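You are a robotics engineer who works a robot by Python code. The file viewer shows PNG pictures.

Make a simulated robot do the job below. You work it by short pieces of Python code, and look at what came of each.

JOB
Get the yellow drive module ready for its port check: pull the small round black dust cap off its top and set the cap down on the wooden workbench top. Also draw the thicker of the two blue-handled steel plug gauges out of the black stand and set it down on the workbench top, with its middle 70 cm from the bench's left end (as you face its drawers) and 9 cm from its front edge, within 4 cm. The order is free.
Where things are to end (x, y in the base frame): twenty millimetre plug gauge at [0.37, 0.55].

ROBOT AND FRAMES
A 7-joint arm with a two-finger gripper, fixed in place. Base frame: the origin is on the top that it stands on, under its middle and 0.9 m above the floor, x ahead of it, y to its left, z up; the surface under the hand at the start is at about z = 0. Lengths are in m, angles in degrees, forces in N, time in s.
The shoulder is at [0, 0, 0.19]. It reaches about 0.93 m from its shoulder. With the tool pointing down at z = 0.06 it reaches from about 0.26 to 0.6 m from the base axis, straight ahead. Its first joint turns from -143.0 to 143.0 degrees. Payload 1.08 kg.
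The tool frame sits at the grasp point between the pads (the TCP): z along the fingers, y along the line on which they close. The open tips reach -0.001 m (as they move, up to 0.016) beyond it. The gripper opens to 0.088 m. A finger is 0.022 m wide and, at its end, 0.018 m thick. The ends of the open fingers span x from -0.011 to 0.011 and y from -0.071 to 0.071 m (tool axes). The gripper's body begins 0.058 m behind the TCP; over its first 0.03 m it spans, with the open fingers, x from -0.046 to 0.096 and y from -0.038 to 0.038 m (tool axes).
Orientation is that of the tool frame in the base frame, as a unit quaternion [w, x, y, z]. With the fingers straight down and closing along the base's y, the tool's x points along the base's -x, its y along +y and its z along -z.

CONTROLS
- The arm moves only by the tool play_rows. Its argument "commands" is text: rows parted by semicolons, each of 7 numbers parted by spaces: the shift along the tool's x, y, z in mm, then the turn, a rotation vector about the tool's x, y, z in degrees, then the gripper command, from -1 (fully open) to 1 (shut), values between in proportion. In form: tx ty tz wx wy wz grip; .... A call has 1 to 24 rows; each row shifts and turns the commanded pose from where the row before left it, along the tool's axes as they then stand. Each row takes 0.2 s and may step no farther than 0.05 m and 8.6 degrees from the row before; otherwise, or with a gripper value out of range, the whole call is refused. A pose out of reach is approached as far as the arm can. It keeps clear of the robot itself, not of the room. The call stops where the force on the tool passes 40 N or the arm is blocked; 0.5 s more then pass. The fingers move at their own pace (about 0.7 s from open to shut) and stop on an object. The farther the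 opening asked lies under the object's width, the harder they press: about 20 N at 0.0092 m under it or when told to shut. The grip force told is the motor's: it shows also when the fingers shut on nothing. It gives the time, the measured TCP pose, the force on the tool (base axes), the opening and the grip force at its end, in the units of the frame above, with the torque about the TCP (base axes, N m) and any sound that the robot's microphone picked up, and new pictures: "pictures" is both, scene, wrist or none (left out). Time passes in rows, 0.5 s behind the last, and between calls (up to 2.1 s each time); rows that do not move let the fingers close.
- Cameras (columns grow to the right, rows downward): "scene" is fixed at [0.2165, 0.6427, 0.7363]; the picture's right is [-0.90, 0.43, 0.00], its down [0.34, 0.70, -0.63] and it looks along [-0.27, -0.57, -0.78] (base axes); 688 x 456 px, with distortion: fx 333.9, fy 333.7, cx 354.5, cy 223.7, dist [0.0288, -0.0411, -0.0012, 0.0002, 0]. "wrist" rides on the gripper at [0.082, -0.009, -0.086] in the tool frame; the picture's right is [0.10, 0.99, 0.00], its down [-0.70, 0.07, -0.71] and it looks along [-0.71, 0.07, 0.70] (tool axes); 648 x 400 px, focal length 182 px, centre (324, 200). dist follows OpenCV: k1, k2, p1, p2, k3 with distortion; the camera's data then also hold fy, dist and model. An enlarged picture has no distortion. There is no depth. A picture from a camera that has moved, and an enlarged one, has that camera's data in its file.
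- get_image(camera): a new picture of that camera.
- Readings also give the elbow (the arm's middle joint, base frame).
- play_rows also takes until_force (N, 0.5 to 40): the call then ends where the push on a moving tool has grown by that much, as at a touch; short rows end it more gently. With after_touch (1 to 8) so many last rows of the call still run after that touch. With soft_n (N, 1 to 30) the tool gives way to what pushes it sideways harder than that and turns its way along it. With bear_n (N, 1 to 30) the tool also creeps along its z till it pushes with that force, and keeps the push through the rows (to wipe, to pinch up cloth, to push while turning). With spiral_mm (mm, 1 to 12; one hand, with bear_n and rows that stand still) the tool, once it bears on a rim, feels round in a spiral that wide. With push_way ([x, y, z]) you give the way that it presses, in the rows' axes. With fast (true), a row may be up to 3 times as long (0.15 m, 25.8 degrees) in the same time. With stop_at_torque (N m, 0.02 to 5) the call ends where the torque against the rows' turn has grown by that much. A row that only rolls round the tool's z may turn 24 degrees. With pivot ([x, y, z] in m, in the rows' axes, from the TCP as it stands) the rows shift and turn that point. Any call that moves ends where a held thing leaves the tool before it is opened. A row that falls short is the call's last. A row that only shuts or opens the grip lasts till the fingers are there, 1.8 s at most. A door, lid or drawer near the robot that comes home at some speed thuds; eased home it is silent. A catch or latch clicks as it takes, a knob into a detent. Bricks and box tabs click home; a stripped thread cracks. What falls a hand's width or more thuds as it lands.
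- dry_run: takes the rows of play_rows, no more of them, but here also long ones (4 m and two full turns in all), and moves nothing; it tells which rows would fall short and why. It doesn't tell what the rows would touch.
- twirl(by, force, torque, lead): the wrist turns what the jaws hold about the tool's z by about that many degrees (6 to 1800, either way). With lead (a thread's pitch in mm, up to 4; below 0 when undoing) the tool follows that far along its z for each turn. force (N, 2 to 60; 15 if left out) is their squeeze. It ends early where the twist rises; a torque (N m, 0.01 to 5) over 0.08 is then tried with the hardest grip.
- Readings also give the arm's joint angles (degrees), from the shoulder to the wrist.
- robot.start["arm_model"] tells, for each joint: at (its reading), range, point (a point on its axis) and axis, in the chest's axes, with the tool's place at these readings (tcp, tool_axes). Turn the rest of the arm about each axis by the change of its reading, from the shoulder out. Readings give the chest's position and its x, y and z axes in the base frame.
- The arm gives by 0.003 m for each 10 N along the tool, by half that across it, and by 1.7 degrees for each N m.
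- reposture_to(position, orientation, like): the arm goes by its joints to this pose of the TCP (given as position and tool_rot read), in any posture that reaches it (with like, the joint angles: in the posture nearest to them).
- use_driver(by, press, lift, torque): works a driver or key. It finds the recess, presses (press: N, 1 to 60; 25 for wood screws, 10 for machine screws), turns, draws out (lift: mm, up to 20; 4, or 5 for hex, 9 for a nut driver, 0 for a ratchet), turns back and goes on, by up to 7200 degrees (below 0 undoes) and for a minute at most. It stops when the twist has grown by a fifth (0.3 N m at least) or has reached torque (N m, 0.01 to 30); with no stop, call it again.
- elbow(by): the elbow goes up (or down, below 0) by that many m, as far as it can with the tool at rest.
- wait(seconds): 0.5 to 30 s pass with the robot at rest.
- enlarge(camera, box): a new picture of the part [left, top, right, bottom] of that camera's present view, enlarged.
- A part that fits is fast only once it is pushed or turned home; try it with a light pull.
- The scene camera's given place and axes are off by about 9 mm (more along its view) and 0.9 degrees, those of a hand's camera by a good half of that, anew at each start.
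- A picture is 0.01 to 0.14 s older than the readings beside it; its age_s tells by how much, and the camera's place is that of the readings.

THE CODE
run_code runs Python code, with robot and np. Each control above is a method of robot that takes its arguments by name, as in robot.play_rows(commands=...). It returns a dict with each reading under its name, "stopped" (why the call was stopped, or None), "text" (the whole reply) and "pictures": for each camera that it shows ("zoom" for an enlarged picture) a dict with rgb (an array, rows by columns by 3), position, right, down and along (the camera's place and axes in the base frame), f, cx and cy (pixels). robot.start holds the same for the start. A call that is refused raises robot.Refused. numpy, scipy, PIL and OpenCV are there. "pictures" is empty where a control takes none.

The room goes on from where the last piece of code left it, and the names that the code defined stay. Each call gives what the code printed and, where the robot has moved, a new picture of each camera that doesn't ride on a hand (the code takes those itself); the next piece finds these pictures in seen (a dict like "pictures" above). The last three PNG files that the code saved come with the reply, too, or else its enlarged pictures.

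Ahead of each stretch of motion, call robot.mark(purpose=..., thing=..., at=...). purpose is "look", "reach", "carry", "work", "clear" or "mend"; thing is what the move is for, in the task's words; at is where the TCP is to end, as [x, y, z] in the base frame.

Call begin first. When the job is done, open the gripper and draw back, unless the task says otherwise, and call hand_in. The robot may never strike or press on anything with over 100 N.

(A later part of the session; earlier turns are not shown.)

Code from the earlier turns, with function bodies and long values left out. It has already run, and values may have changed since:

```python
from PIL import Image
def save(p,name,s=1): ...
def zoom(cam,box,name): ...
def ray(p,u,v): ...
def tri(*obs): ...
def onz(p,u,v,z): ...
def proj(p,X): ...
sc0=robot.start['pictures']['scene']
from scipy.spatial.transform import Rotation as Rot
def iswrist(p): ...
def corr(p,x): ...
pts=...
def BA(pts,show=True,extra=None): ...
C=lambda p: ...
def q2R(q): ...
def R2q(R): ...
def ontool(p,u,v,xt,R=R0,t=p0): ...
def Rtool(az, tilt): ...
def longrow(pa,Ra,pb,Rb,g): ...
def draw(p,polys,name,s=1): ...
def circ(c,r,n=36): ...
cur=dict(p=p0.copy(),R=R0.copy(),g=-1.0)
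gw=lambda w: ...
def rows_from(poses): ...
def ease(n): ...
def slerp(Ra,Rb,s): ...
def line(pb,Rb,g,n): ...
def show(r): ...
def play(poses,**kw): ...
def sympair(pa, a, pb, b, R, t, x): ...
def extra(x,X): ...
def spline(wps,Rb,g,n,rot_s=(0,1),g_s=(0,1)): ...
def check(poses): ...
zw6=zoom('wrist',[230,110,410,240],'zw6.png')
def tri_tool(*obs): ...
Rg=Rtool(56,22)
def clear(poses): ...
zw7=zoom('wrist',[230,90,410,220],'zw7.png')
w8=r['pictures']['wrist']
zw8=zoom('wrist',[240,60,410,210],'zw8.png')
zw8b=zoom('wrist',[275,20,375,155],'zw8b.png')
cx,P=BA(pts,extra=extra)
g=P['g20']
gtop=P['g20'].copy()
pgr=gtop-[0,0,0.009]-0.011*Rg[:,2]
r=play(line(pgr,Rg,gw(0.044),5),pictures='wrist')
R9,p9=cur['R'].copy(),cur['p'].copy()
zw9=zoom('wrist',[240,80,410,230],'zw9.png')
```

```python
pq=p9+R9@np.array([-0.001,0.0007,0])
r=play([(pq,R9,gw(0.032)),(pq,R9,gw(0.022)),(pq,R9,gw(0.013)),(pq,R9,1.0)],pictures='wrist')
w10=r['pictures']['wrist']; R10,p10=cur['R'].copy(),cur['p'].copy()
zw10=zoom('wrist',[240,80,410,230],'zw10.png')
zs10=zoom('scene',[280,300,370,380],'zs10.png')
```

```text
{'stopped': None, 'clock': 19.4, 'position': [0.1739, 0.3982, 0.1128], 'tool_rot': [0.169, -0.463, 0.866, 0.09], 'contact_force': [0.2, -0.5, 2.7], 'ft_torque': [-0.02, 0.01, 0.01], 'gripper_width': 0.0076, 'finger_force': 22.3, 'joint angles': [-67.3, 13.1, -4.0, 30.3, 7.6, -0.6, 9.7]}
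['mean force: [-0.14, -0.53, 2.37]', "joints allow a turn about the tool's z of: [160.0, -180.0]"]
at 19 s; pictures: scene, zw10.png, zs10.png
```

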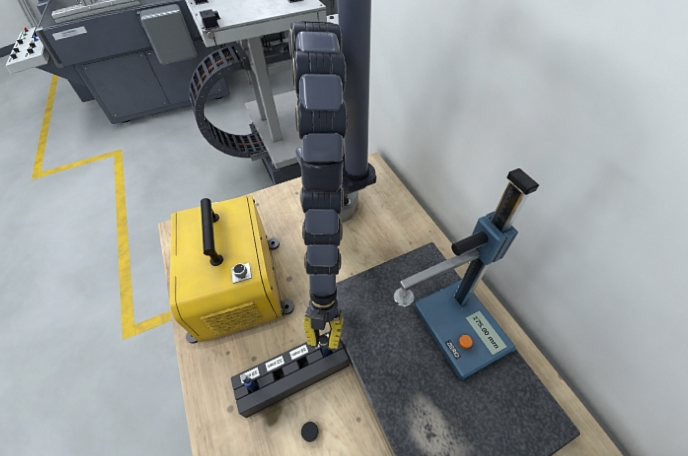

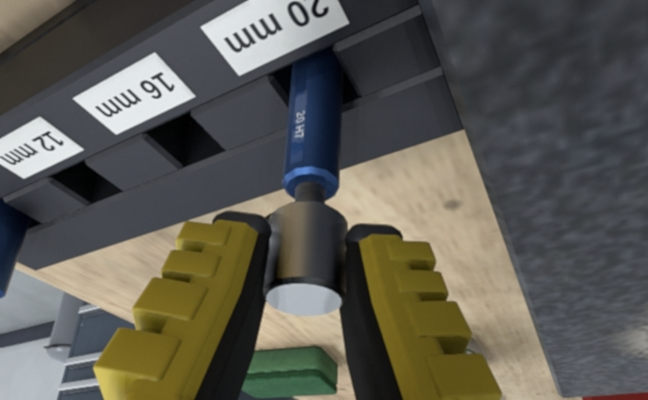

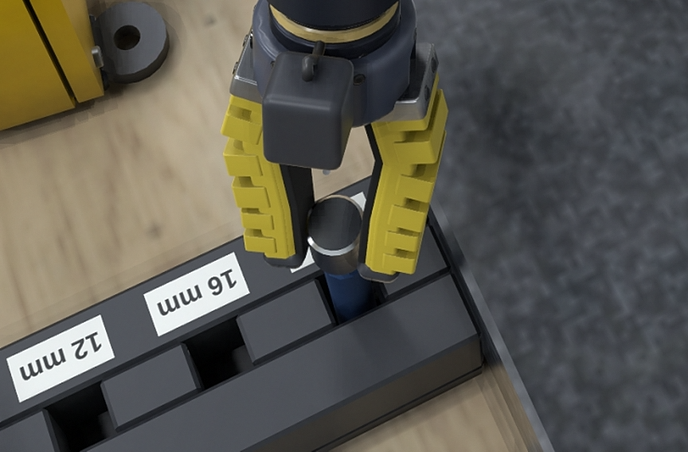

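```python
robot.mark(purpose='work',thing='twenty millimetre plug gauge',at=[round(float(a),4) for a in p10+[0,0,0.068]])
r=play([(p10+[0,0,dz],R10,1.0) for dz in (0.003,0.009,0.017,0.027,0.038,0.050,0.061,0.068)],pictures='wrist')
w11=r['pictures']['wrist']; R11,p11=cur['R'].copy(),cur['p'].copy()
zw11=zoom('wrist',[260,60,390,210],'zw11.png')
zs11=zoom('scene',[280,315,370,385],'zs11.png')
```

```text
{'stopped': None, 'clock': 21.4, 'position': [0.1735, 0.3979, 0.179], 'tool_rot': [0.168, -0.462, 0.866, 0.09], 'contact_force': [-0.1, -0.3, -1.0], 'ft_torque': [-0.02, 0.0, -0.02], 'gripper_width': 0.0067, 'finger_force': 21.5, 'joint angles': [-66.9, 9.5, -4.1, 29.8, 7.2, 3.6, 9.2]}
["joints allow a turn about the tool's z of: [30.0, -240.0]"]
at 21 s; pictures: scene, zw11.png, zs11.png
```

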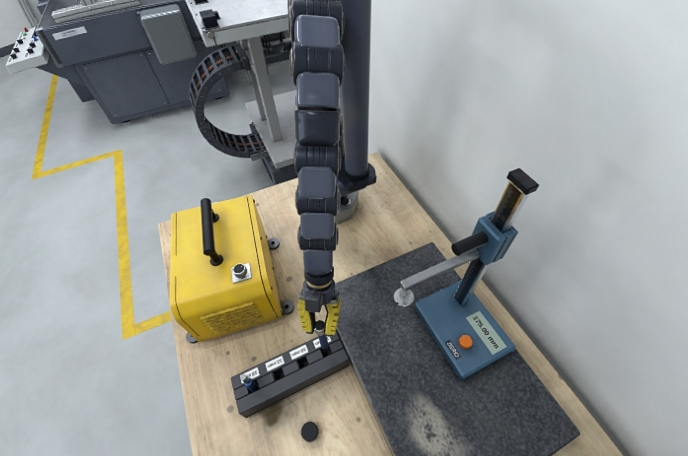

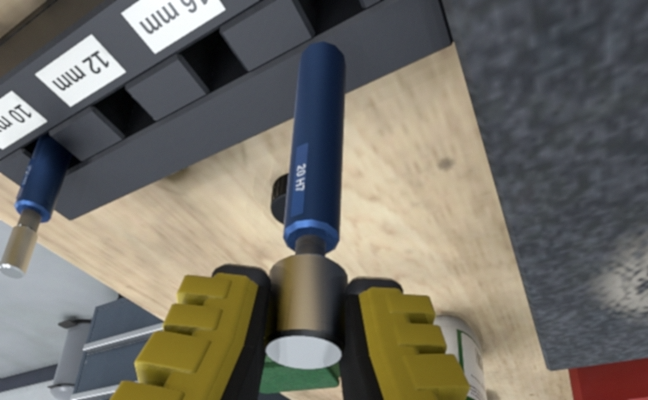

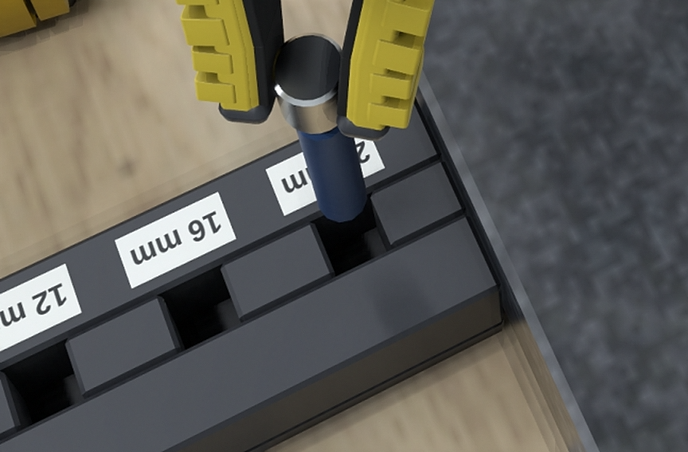

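```python
T,e1=tri((C(zw11),303,347),(C(zs11),307,70)); B,e2=tri((C(zw11),323,59),(C(zs11),344,199))
print(T,e1,B,e2,np.linalg.norm(T-B),np.degrees((T-B)[:2]/(T-B)[2]))
def ring(c,ax,r,n=24):
    ax=ax/np.linalg.norm(ax);a=np.cross(ax,[1,0,0]);a/=np.linalg.norm(a);b=np.cross(ax,a)
    return [c+r*(np.cos(t)*a+np.sin(t)*b) for t in np.linspace(0,2*np.pi,n,endpoint=False)]
def gmodel(T,B):
    ax=(T-B)/np.linalg.norm(T-B)
    return [ring(T,ax,0.009),ring(T-0.02*ax,ax,0.01),ring(T-0.032*ax,ax,0.0078),ring(B,ax,0.0078)]
draw(zw11,gmodel(T,B),'d1.png',2); draw(zs11,gmodel(T,B),'d2.png',2)
print('in tool',R11.T@(T-p11),R11.T@(B-p11))
```

```text
[0.1773 0.4014 0.1766] [0.0001, 0.0001] [0.176  0.4009 0.0737] [0.0, 0.0] 0.10290942619604873 [0.72385339 0.27840515]
in tool [-0.00376019 -0.00120927  0.00410471] [ 0.0358056  -0.00047452  0.09910133]
at 21 s; pictures: d1.png, d2.png
```

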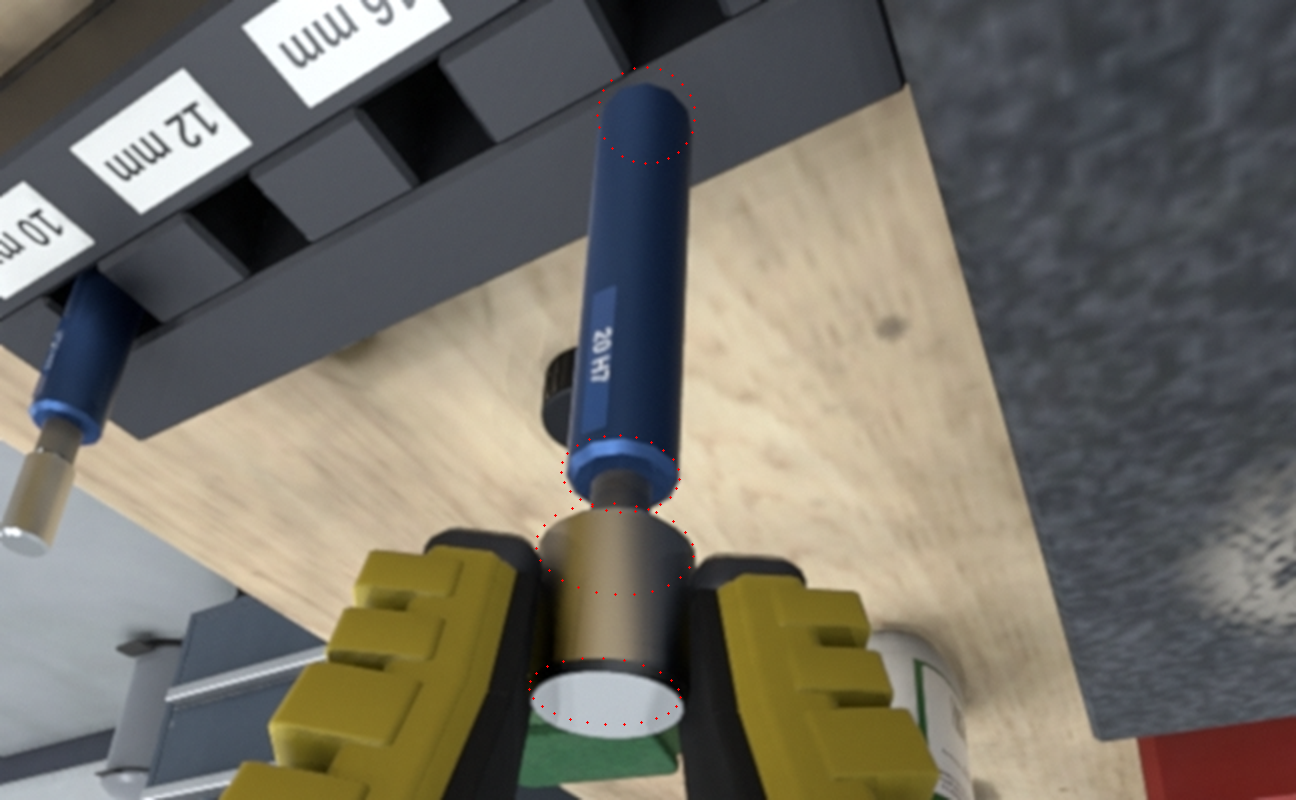

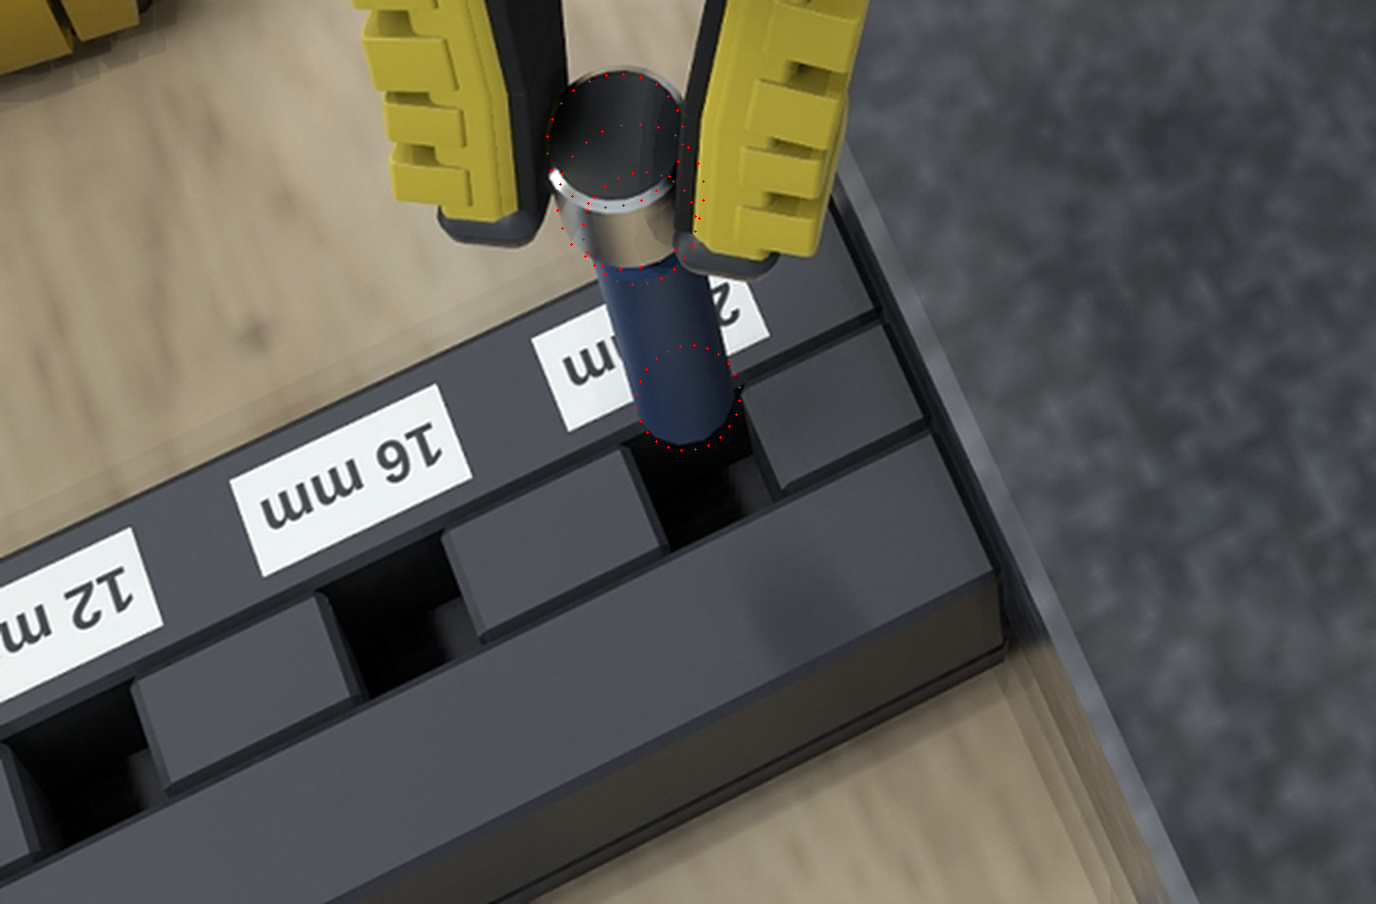

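```python
Bt=R11.T@(B-p11); Tt=R11.T@(T-p11)
Rp=Rot.from_rotvec(np.radians([0.15,-0.35,0])).as_matrix()@R11
print('axis',Rp@(Tt-Bt)/np.linalg.norm(Tt-Bt))
pp=np.array([0.37,0.55,0])-Rp@Bt; print(pp)
path=spline([[0.232,0.442,0.182],[0.31,0.502,0.166],[0.357,0.538,0.138],pp+[0,0,0.013]],Rp,1.0,13)
check(path); clear(path)
print(robot.dry_run(commands=rows_from(path+[(pp-[0,0,0.008],Rp,1.0)]))['text'])
print(proj(C(sc0),[0.37,0.55,0]),proj(C(sc0),[0.37,0.55,0.1]))
```

```text
axis [0.00652415 0.00224079 0.99997621]
[0.36685683 0.54672436 0.10527455]
[0.18  0.402 0.18 ] 0.008 0.0 1.0
[0.191 0.411 0.181] 0.014 0.0 1.0
[0.206 0.422 0.182] 0.019 0.0 1.0
[0.224 0.436 0.182] 0.023 0.0 1.0
[0.245 0.452 0.181] 0.026 0.0 1.0
[0.267 0.469 0.178] 0.028 0.0 1.0
[0.289 0.486 0.172] 0.028 0.1 1.0
[0.31  0.502 0.166] 0.028 0.0 1.0
[0.33  0.517 0.159] 0.026 0.0 1.0
[0.347 0.53  0.149] 0.023 0.0 1.0
[0.358 0.539 0.136] 0.019 0.0 1.0
[0.364 0.544 0.125] 0.014 0.0 1.0
[0.367 0.547 0.118] 0.008 0.0 1.0
every row is in reach
disc cam,finger,body [0.161 0.147 0.141]
g20 cam,finger,body [0.134 0.058 0.135]
g10 cam,finger,body [0.083 0.093 0.146]
cap cam,finger,body [0.183 0.142 0.193]
every row is in reach
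[258.90867806 488.03229886] [242.93768122 487.46691073]
at 21 s; pictures: scene
```

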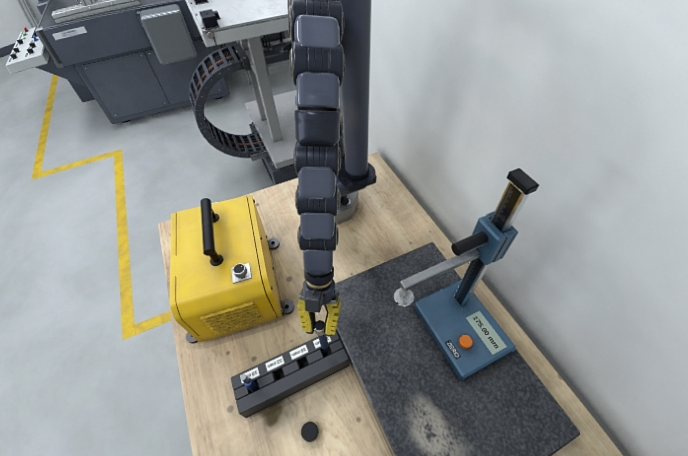

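```python
robot.mark(purpose='carry',thing='twenty millimetre plug gauge',at=[round(float(a),4) for a in pp])
r=play(path,pictures='wrist')
w12=r['pictures']['wrist']; R12,p12=cur['R'].copy(),cur['p'].copy(); save(w12,'w12.png',2)
zw12=zoom('wrist',[260,60,390,210],'zw12.png')
ax=R12@(Tt-Bt); print('lean',np.degrees(ax[:2]/ax[2]),'foot',p12+R12@Bt)
a=np.asarray(zw11['rgb']).astype(float);b=np.asarray(zw12['rgb']).astype(float)
Image.fromarray(np.hstack([a[:,200:450],b[:,200:450]]).astype(np.uint8)).resize((1000,800),Image.LANCZOS).save('cmp.png')
```

```text
{'stopped': None, 'clock': 24.5, 'position': [0.3673, 0.5483, 0.1177], 'tool_rot': [0.171, -0.463, 0.865, 0.091], 'contact_force': [0.1, 0.7, -1.1], 'ft_torque': [-0.03, -0.02, 0.02], 'gripper_width': 0.0067, 'finger_force': 21.5, 'joint angles': [-53.7, 26.8, -1.7, 6.0, 0.3, 17.8, 0.8]}
["joints allow a turn about the tool's z of: [120.0, -180.0]"]
lean [0.449083   0.03069042] foot [0.37029623 0.55176456 0.01242721]
at 24 s; pictures: scene, w12.png, zw12.png, cmp.png
```

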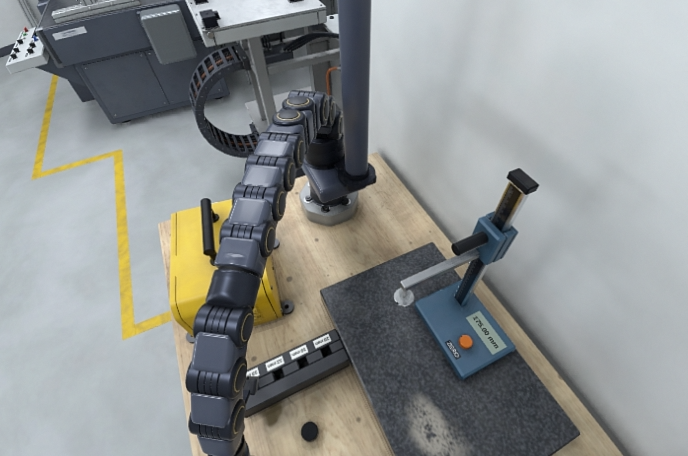

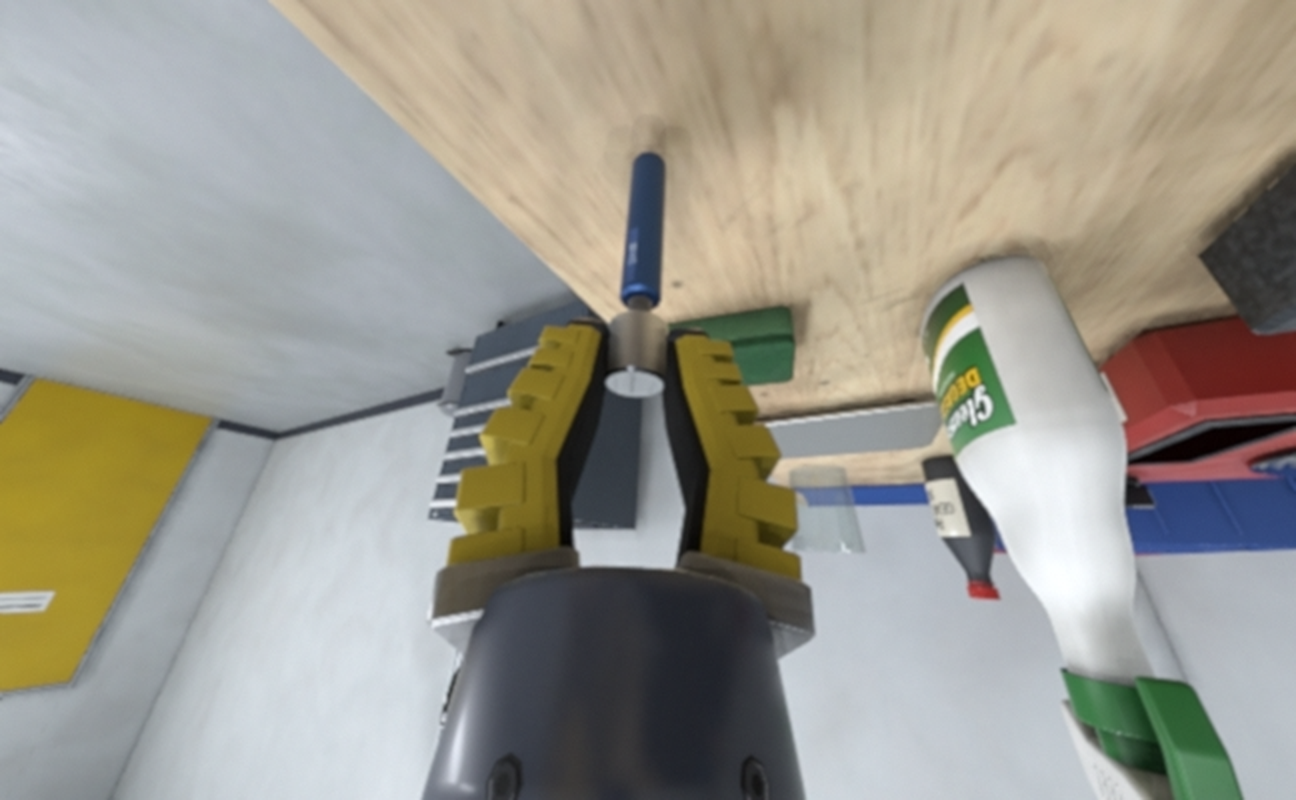

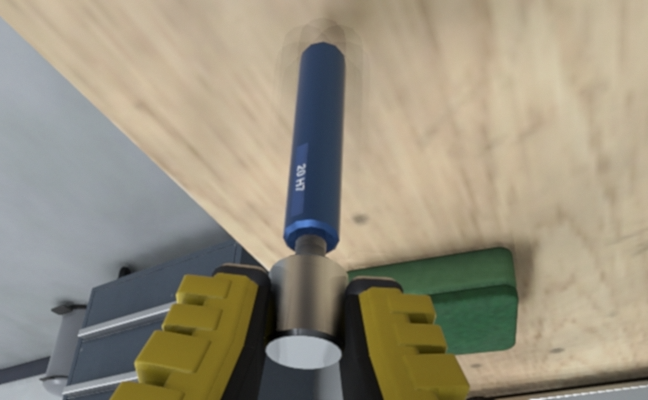

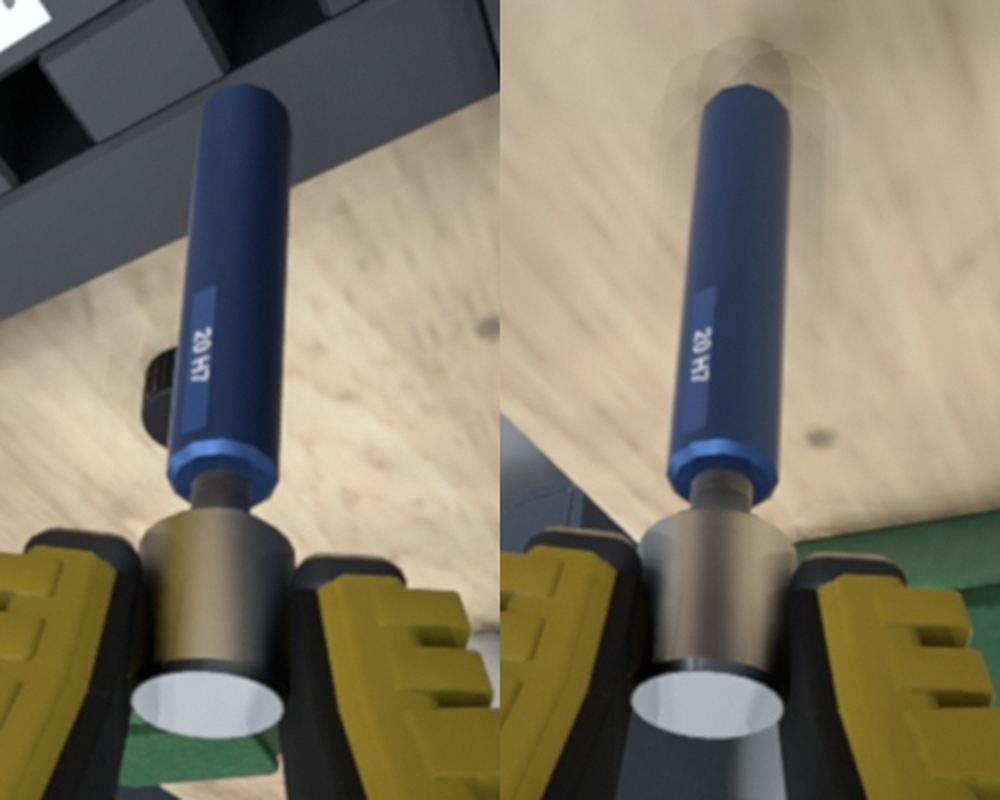

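```python
print('edge',onz(C(w12),272/2,2/2,0),onz(C(w12),560/2,277/2,0))
r=play([(p12-[0,0,dz],R12,1.0) for dz in (0.004,0.007,0.009,0.0105,0.012,0.013,0.014,0.015,0.016,0.017,0.018,0.019,0.020)],until_force=2.5,pictures='wrist')
w13=r['pictures']['wrist']; R13,p13=cur['R'].copy(),cur['p'].copy()
zw13=zoom('wrist',[260,60,390,210],'zw13.png')
ax=R13@(Tt-Bt); print('lean',np.degrees(ax[:2]/ax[2]),'foot',p13+R13@Bt)
a=np.asarray(zw12['rgb']).astype(float);b=np.asarray(zw13['rgb']).astype(float)
Image.fromarray(np.hstack([a[:,200:450],b[:,200:450]]).astype(np.uint8)).resize((1000,800),Image.LANCZOS).save('cmp.png')
```

```text
edge [0.4617 0.4503 0.    ] [0.4629 0.5971 0.    ]
{'stopped': "stopped in row 12: the force on the tool changed by as much as was asked; the commanded pose now lies on the row's line, as far along as the tool got", 'clock': 27.4, 'position': [0.3675, 0.5473, 0.1031], 'tool_rot': [0.171, -0.463, 0.865, 0.091], 'contact_force': [0.8, -0.7, -0.2], 'ft_torque': [-0.01, 0.02, 0.01], 'gripper_width': 0.0067, 'finger_force': 21.2, 'joint angles': [-53.6, 27.3, -1.8, 6.0, 0.2, 17.3, 1.0]}
["joints allow a turn about the tool's z of: [130.0, -180.0]", "stopped in row 12: the force on the tool changed by as much as was asked; the commanded pose now lies on the row's line, as far along as the tool got"]
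lean [0.449083   0.03069042] foot [ 0.37049623  0.55076456 -0.00217279]
at 27 s; pictures: scene, zw13.png, cmp.png
```

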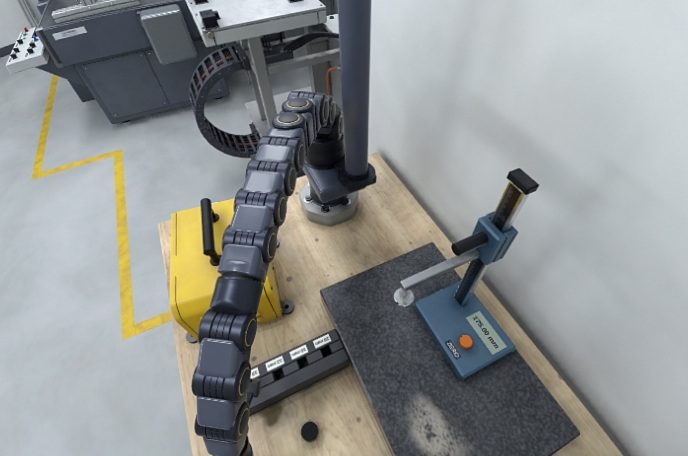

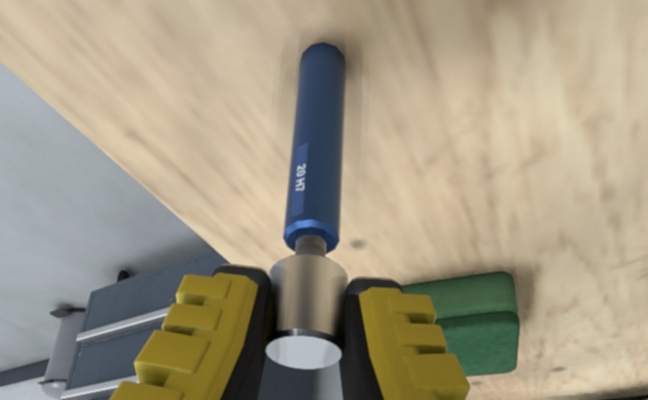

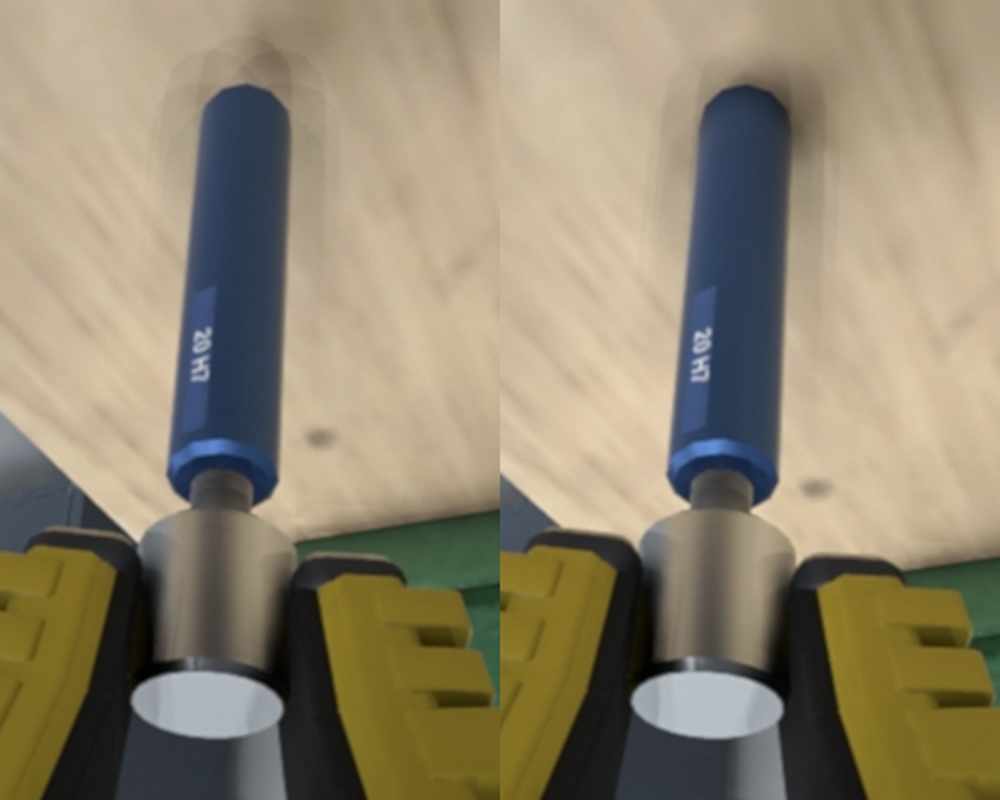

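```python
robot.mark(purpose='clear',thing='twenty millimetre plug gauge',at=[round(float(a),4) for a in p13])
r=play([(p13,R13,gw(w)) for w in (0.008,0.013,0.018,0.024,0.034,0.05)],pictures='wrist')
w14=r['pictures']['wrist']; R14,p14=cur['R'].copy(),cur['p'].copy()
zw14=zoom('wrist',[260,60,390,210],'zw14.png')
a=np.asarray(zw13['rgb']).astype(float);b=np.asarray(zw14['rgb']).astype(float)
Image.fromarray(np.hstack([a[:,200:450],b[:,200:450]]).astype(np.uint8)).resize((1000,800),Image.LANCZOS).save('cmp.png')
```

```text
{'stopped': None, 'clock': 28.8, 'position': [0.3675, 0.5471, 0.1026], 'tool_rot': [0.171, -0.463, 0.865, 0.087], 'contact_force': [0.0, -0.1, -0.3], 'ft_torque': [0.02, -0.01, 0.05], 'gripper_width': 0.0525, 'finger_force': 3.2, 'joint angles': [-53.7, 27.3, -1.9, 6.0, -0.4, 17.2, 1.3]}
['mean force: [-0.21, -0.15, -0.07]', "joints allow a turn about the tool's z of: [130.0, -180.0]"]
at 29 s; pictures: scene, zw14.png, cmp.png
```

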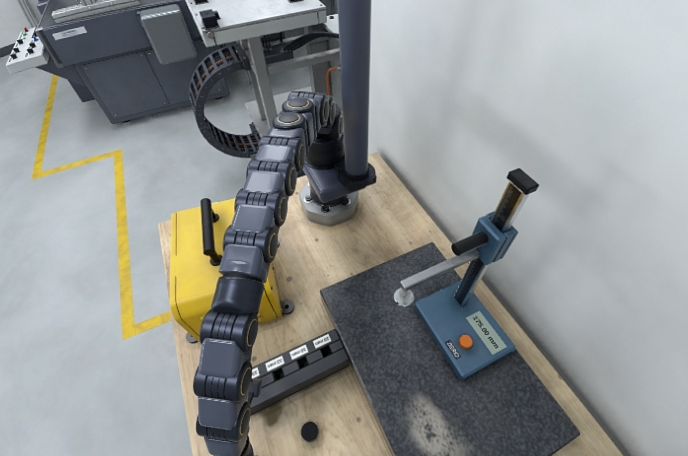

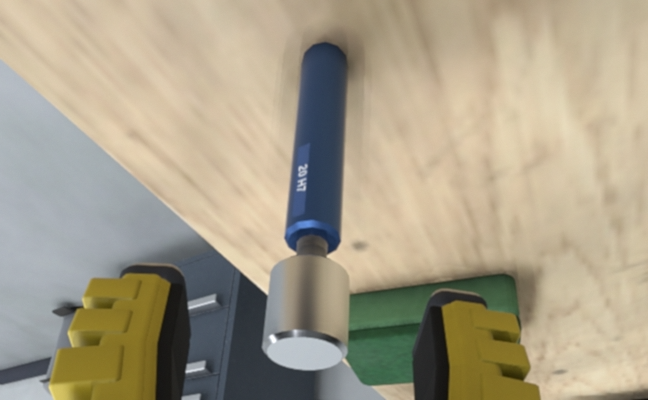

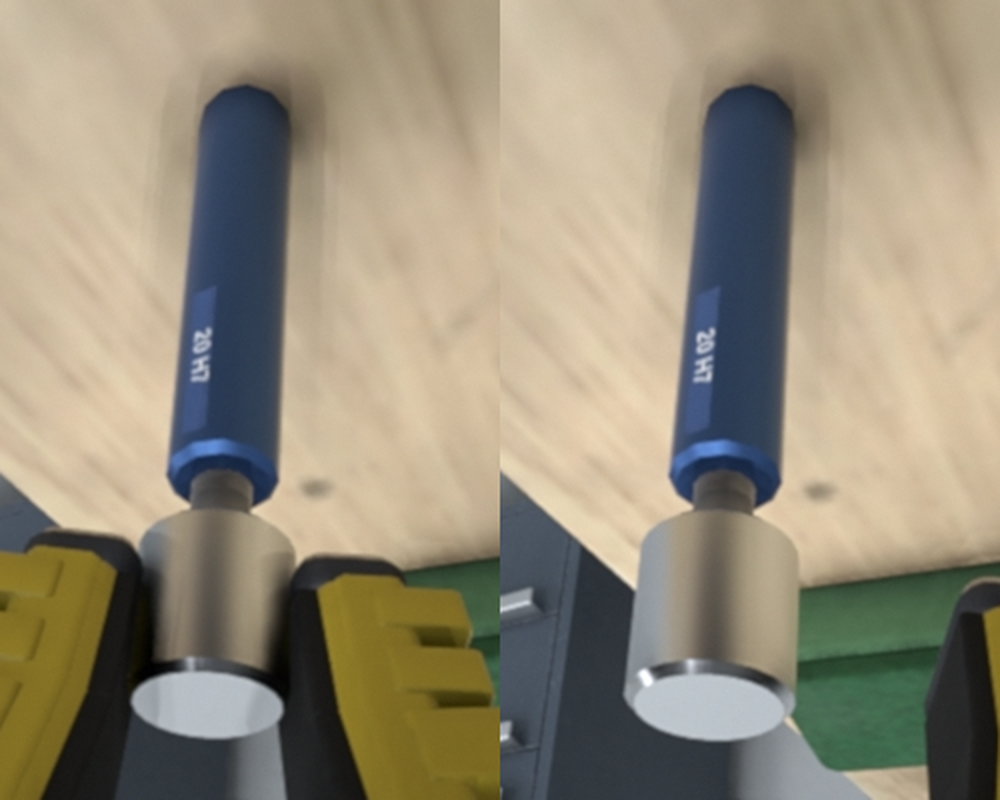

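```python
pe=p14-0.17*R14[:,2]
path=line(pe,R14,-1.0,8)
print(robot.dry_run(commands=rows_from(path))['text'])
robot.mark(purpose='clear',thing='twenty millimetre plug gauge',at=[round(float(a),4) for a in pe])
r=play(path,pictures='wrist')
w15=r['pictures']['wrist']; save(w15,'w15.png',2)
zw15=zoom('wrist',[240,40,440,180],'zw15.png')
zs15=zoom('scene',[150,180,420,456],'zs15.png')
print(proj(C(zw15),[0.37,0.55,0]),proj(C(zw15),[0.37,0.55,0.101]))
```

```text
every row is in reach
{'stopped': None, 'clock': 30.8, 'position': [0.3307, 0.4943, 0.262], 'tool_rot': [0.171, -0.463, 0.865, 0.091], 'contact_force': [-0.6, 0.5, -0.6], 'ft_torque': [0.03, 0.01, 0.02], 'gripper_width': 0.0867, 'finger_force': 0.1, 'joint angles': [-53.1, 16.8, -2.3, 13.2, 3.2, 18.2, -0.3]}
["joints allow a turn about the tool's z of: [170.0, -170.0]"]
[279.10326832  41.676586  ] [269.59739825 175.82927856]
at 31 s; pictures: scene, w15.png, zw15.png, zs15.png
```

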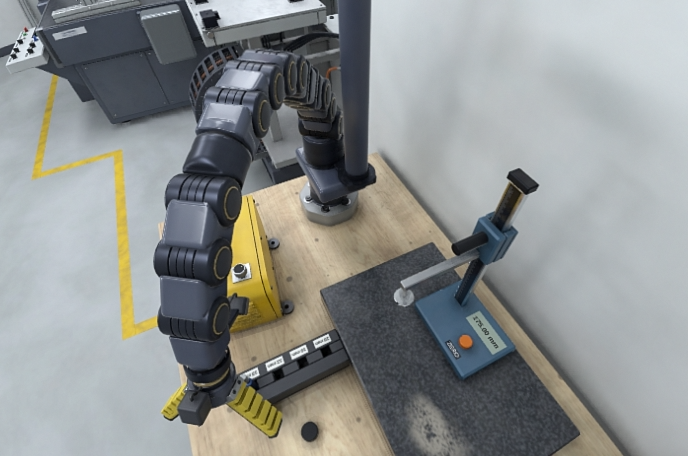

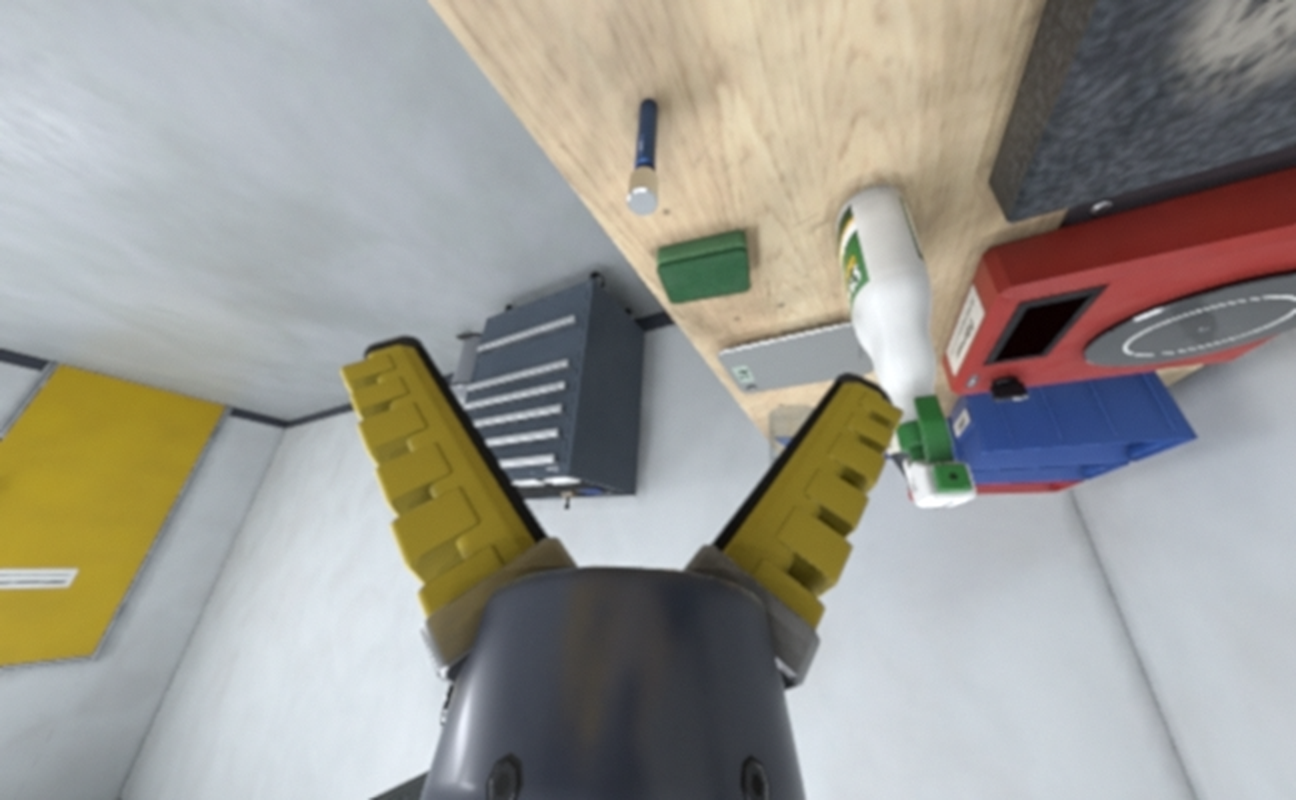

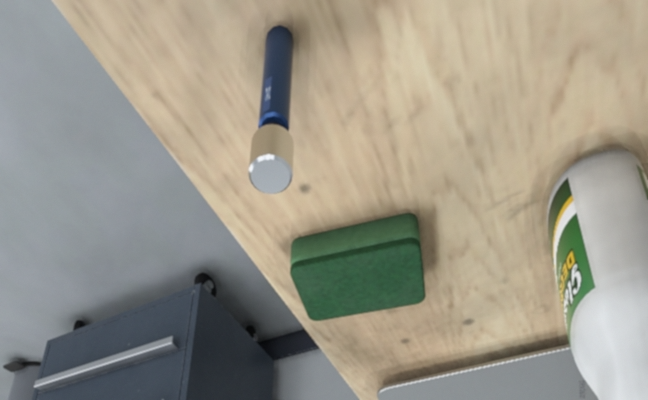

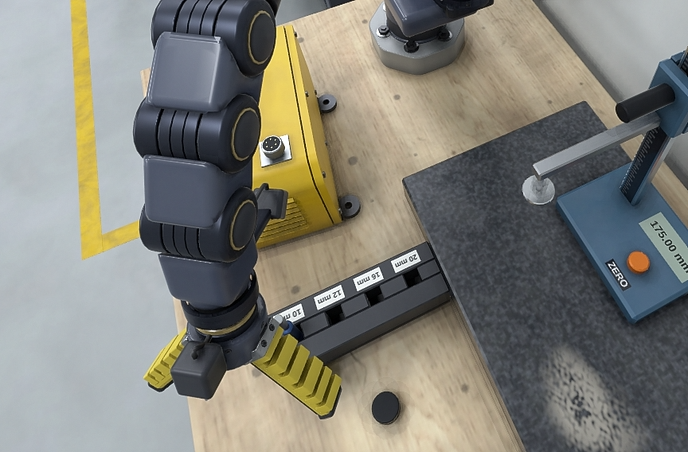

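Request:
hand_in()

```text
Handed in.
```

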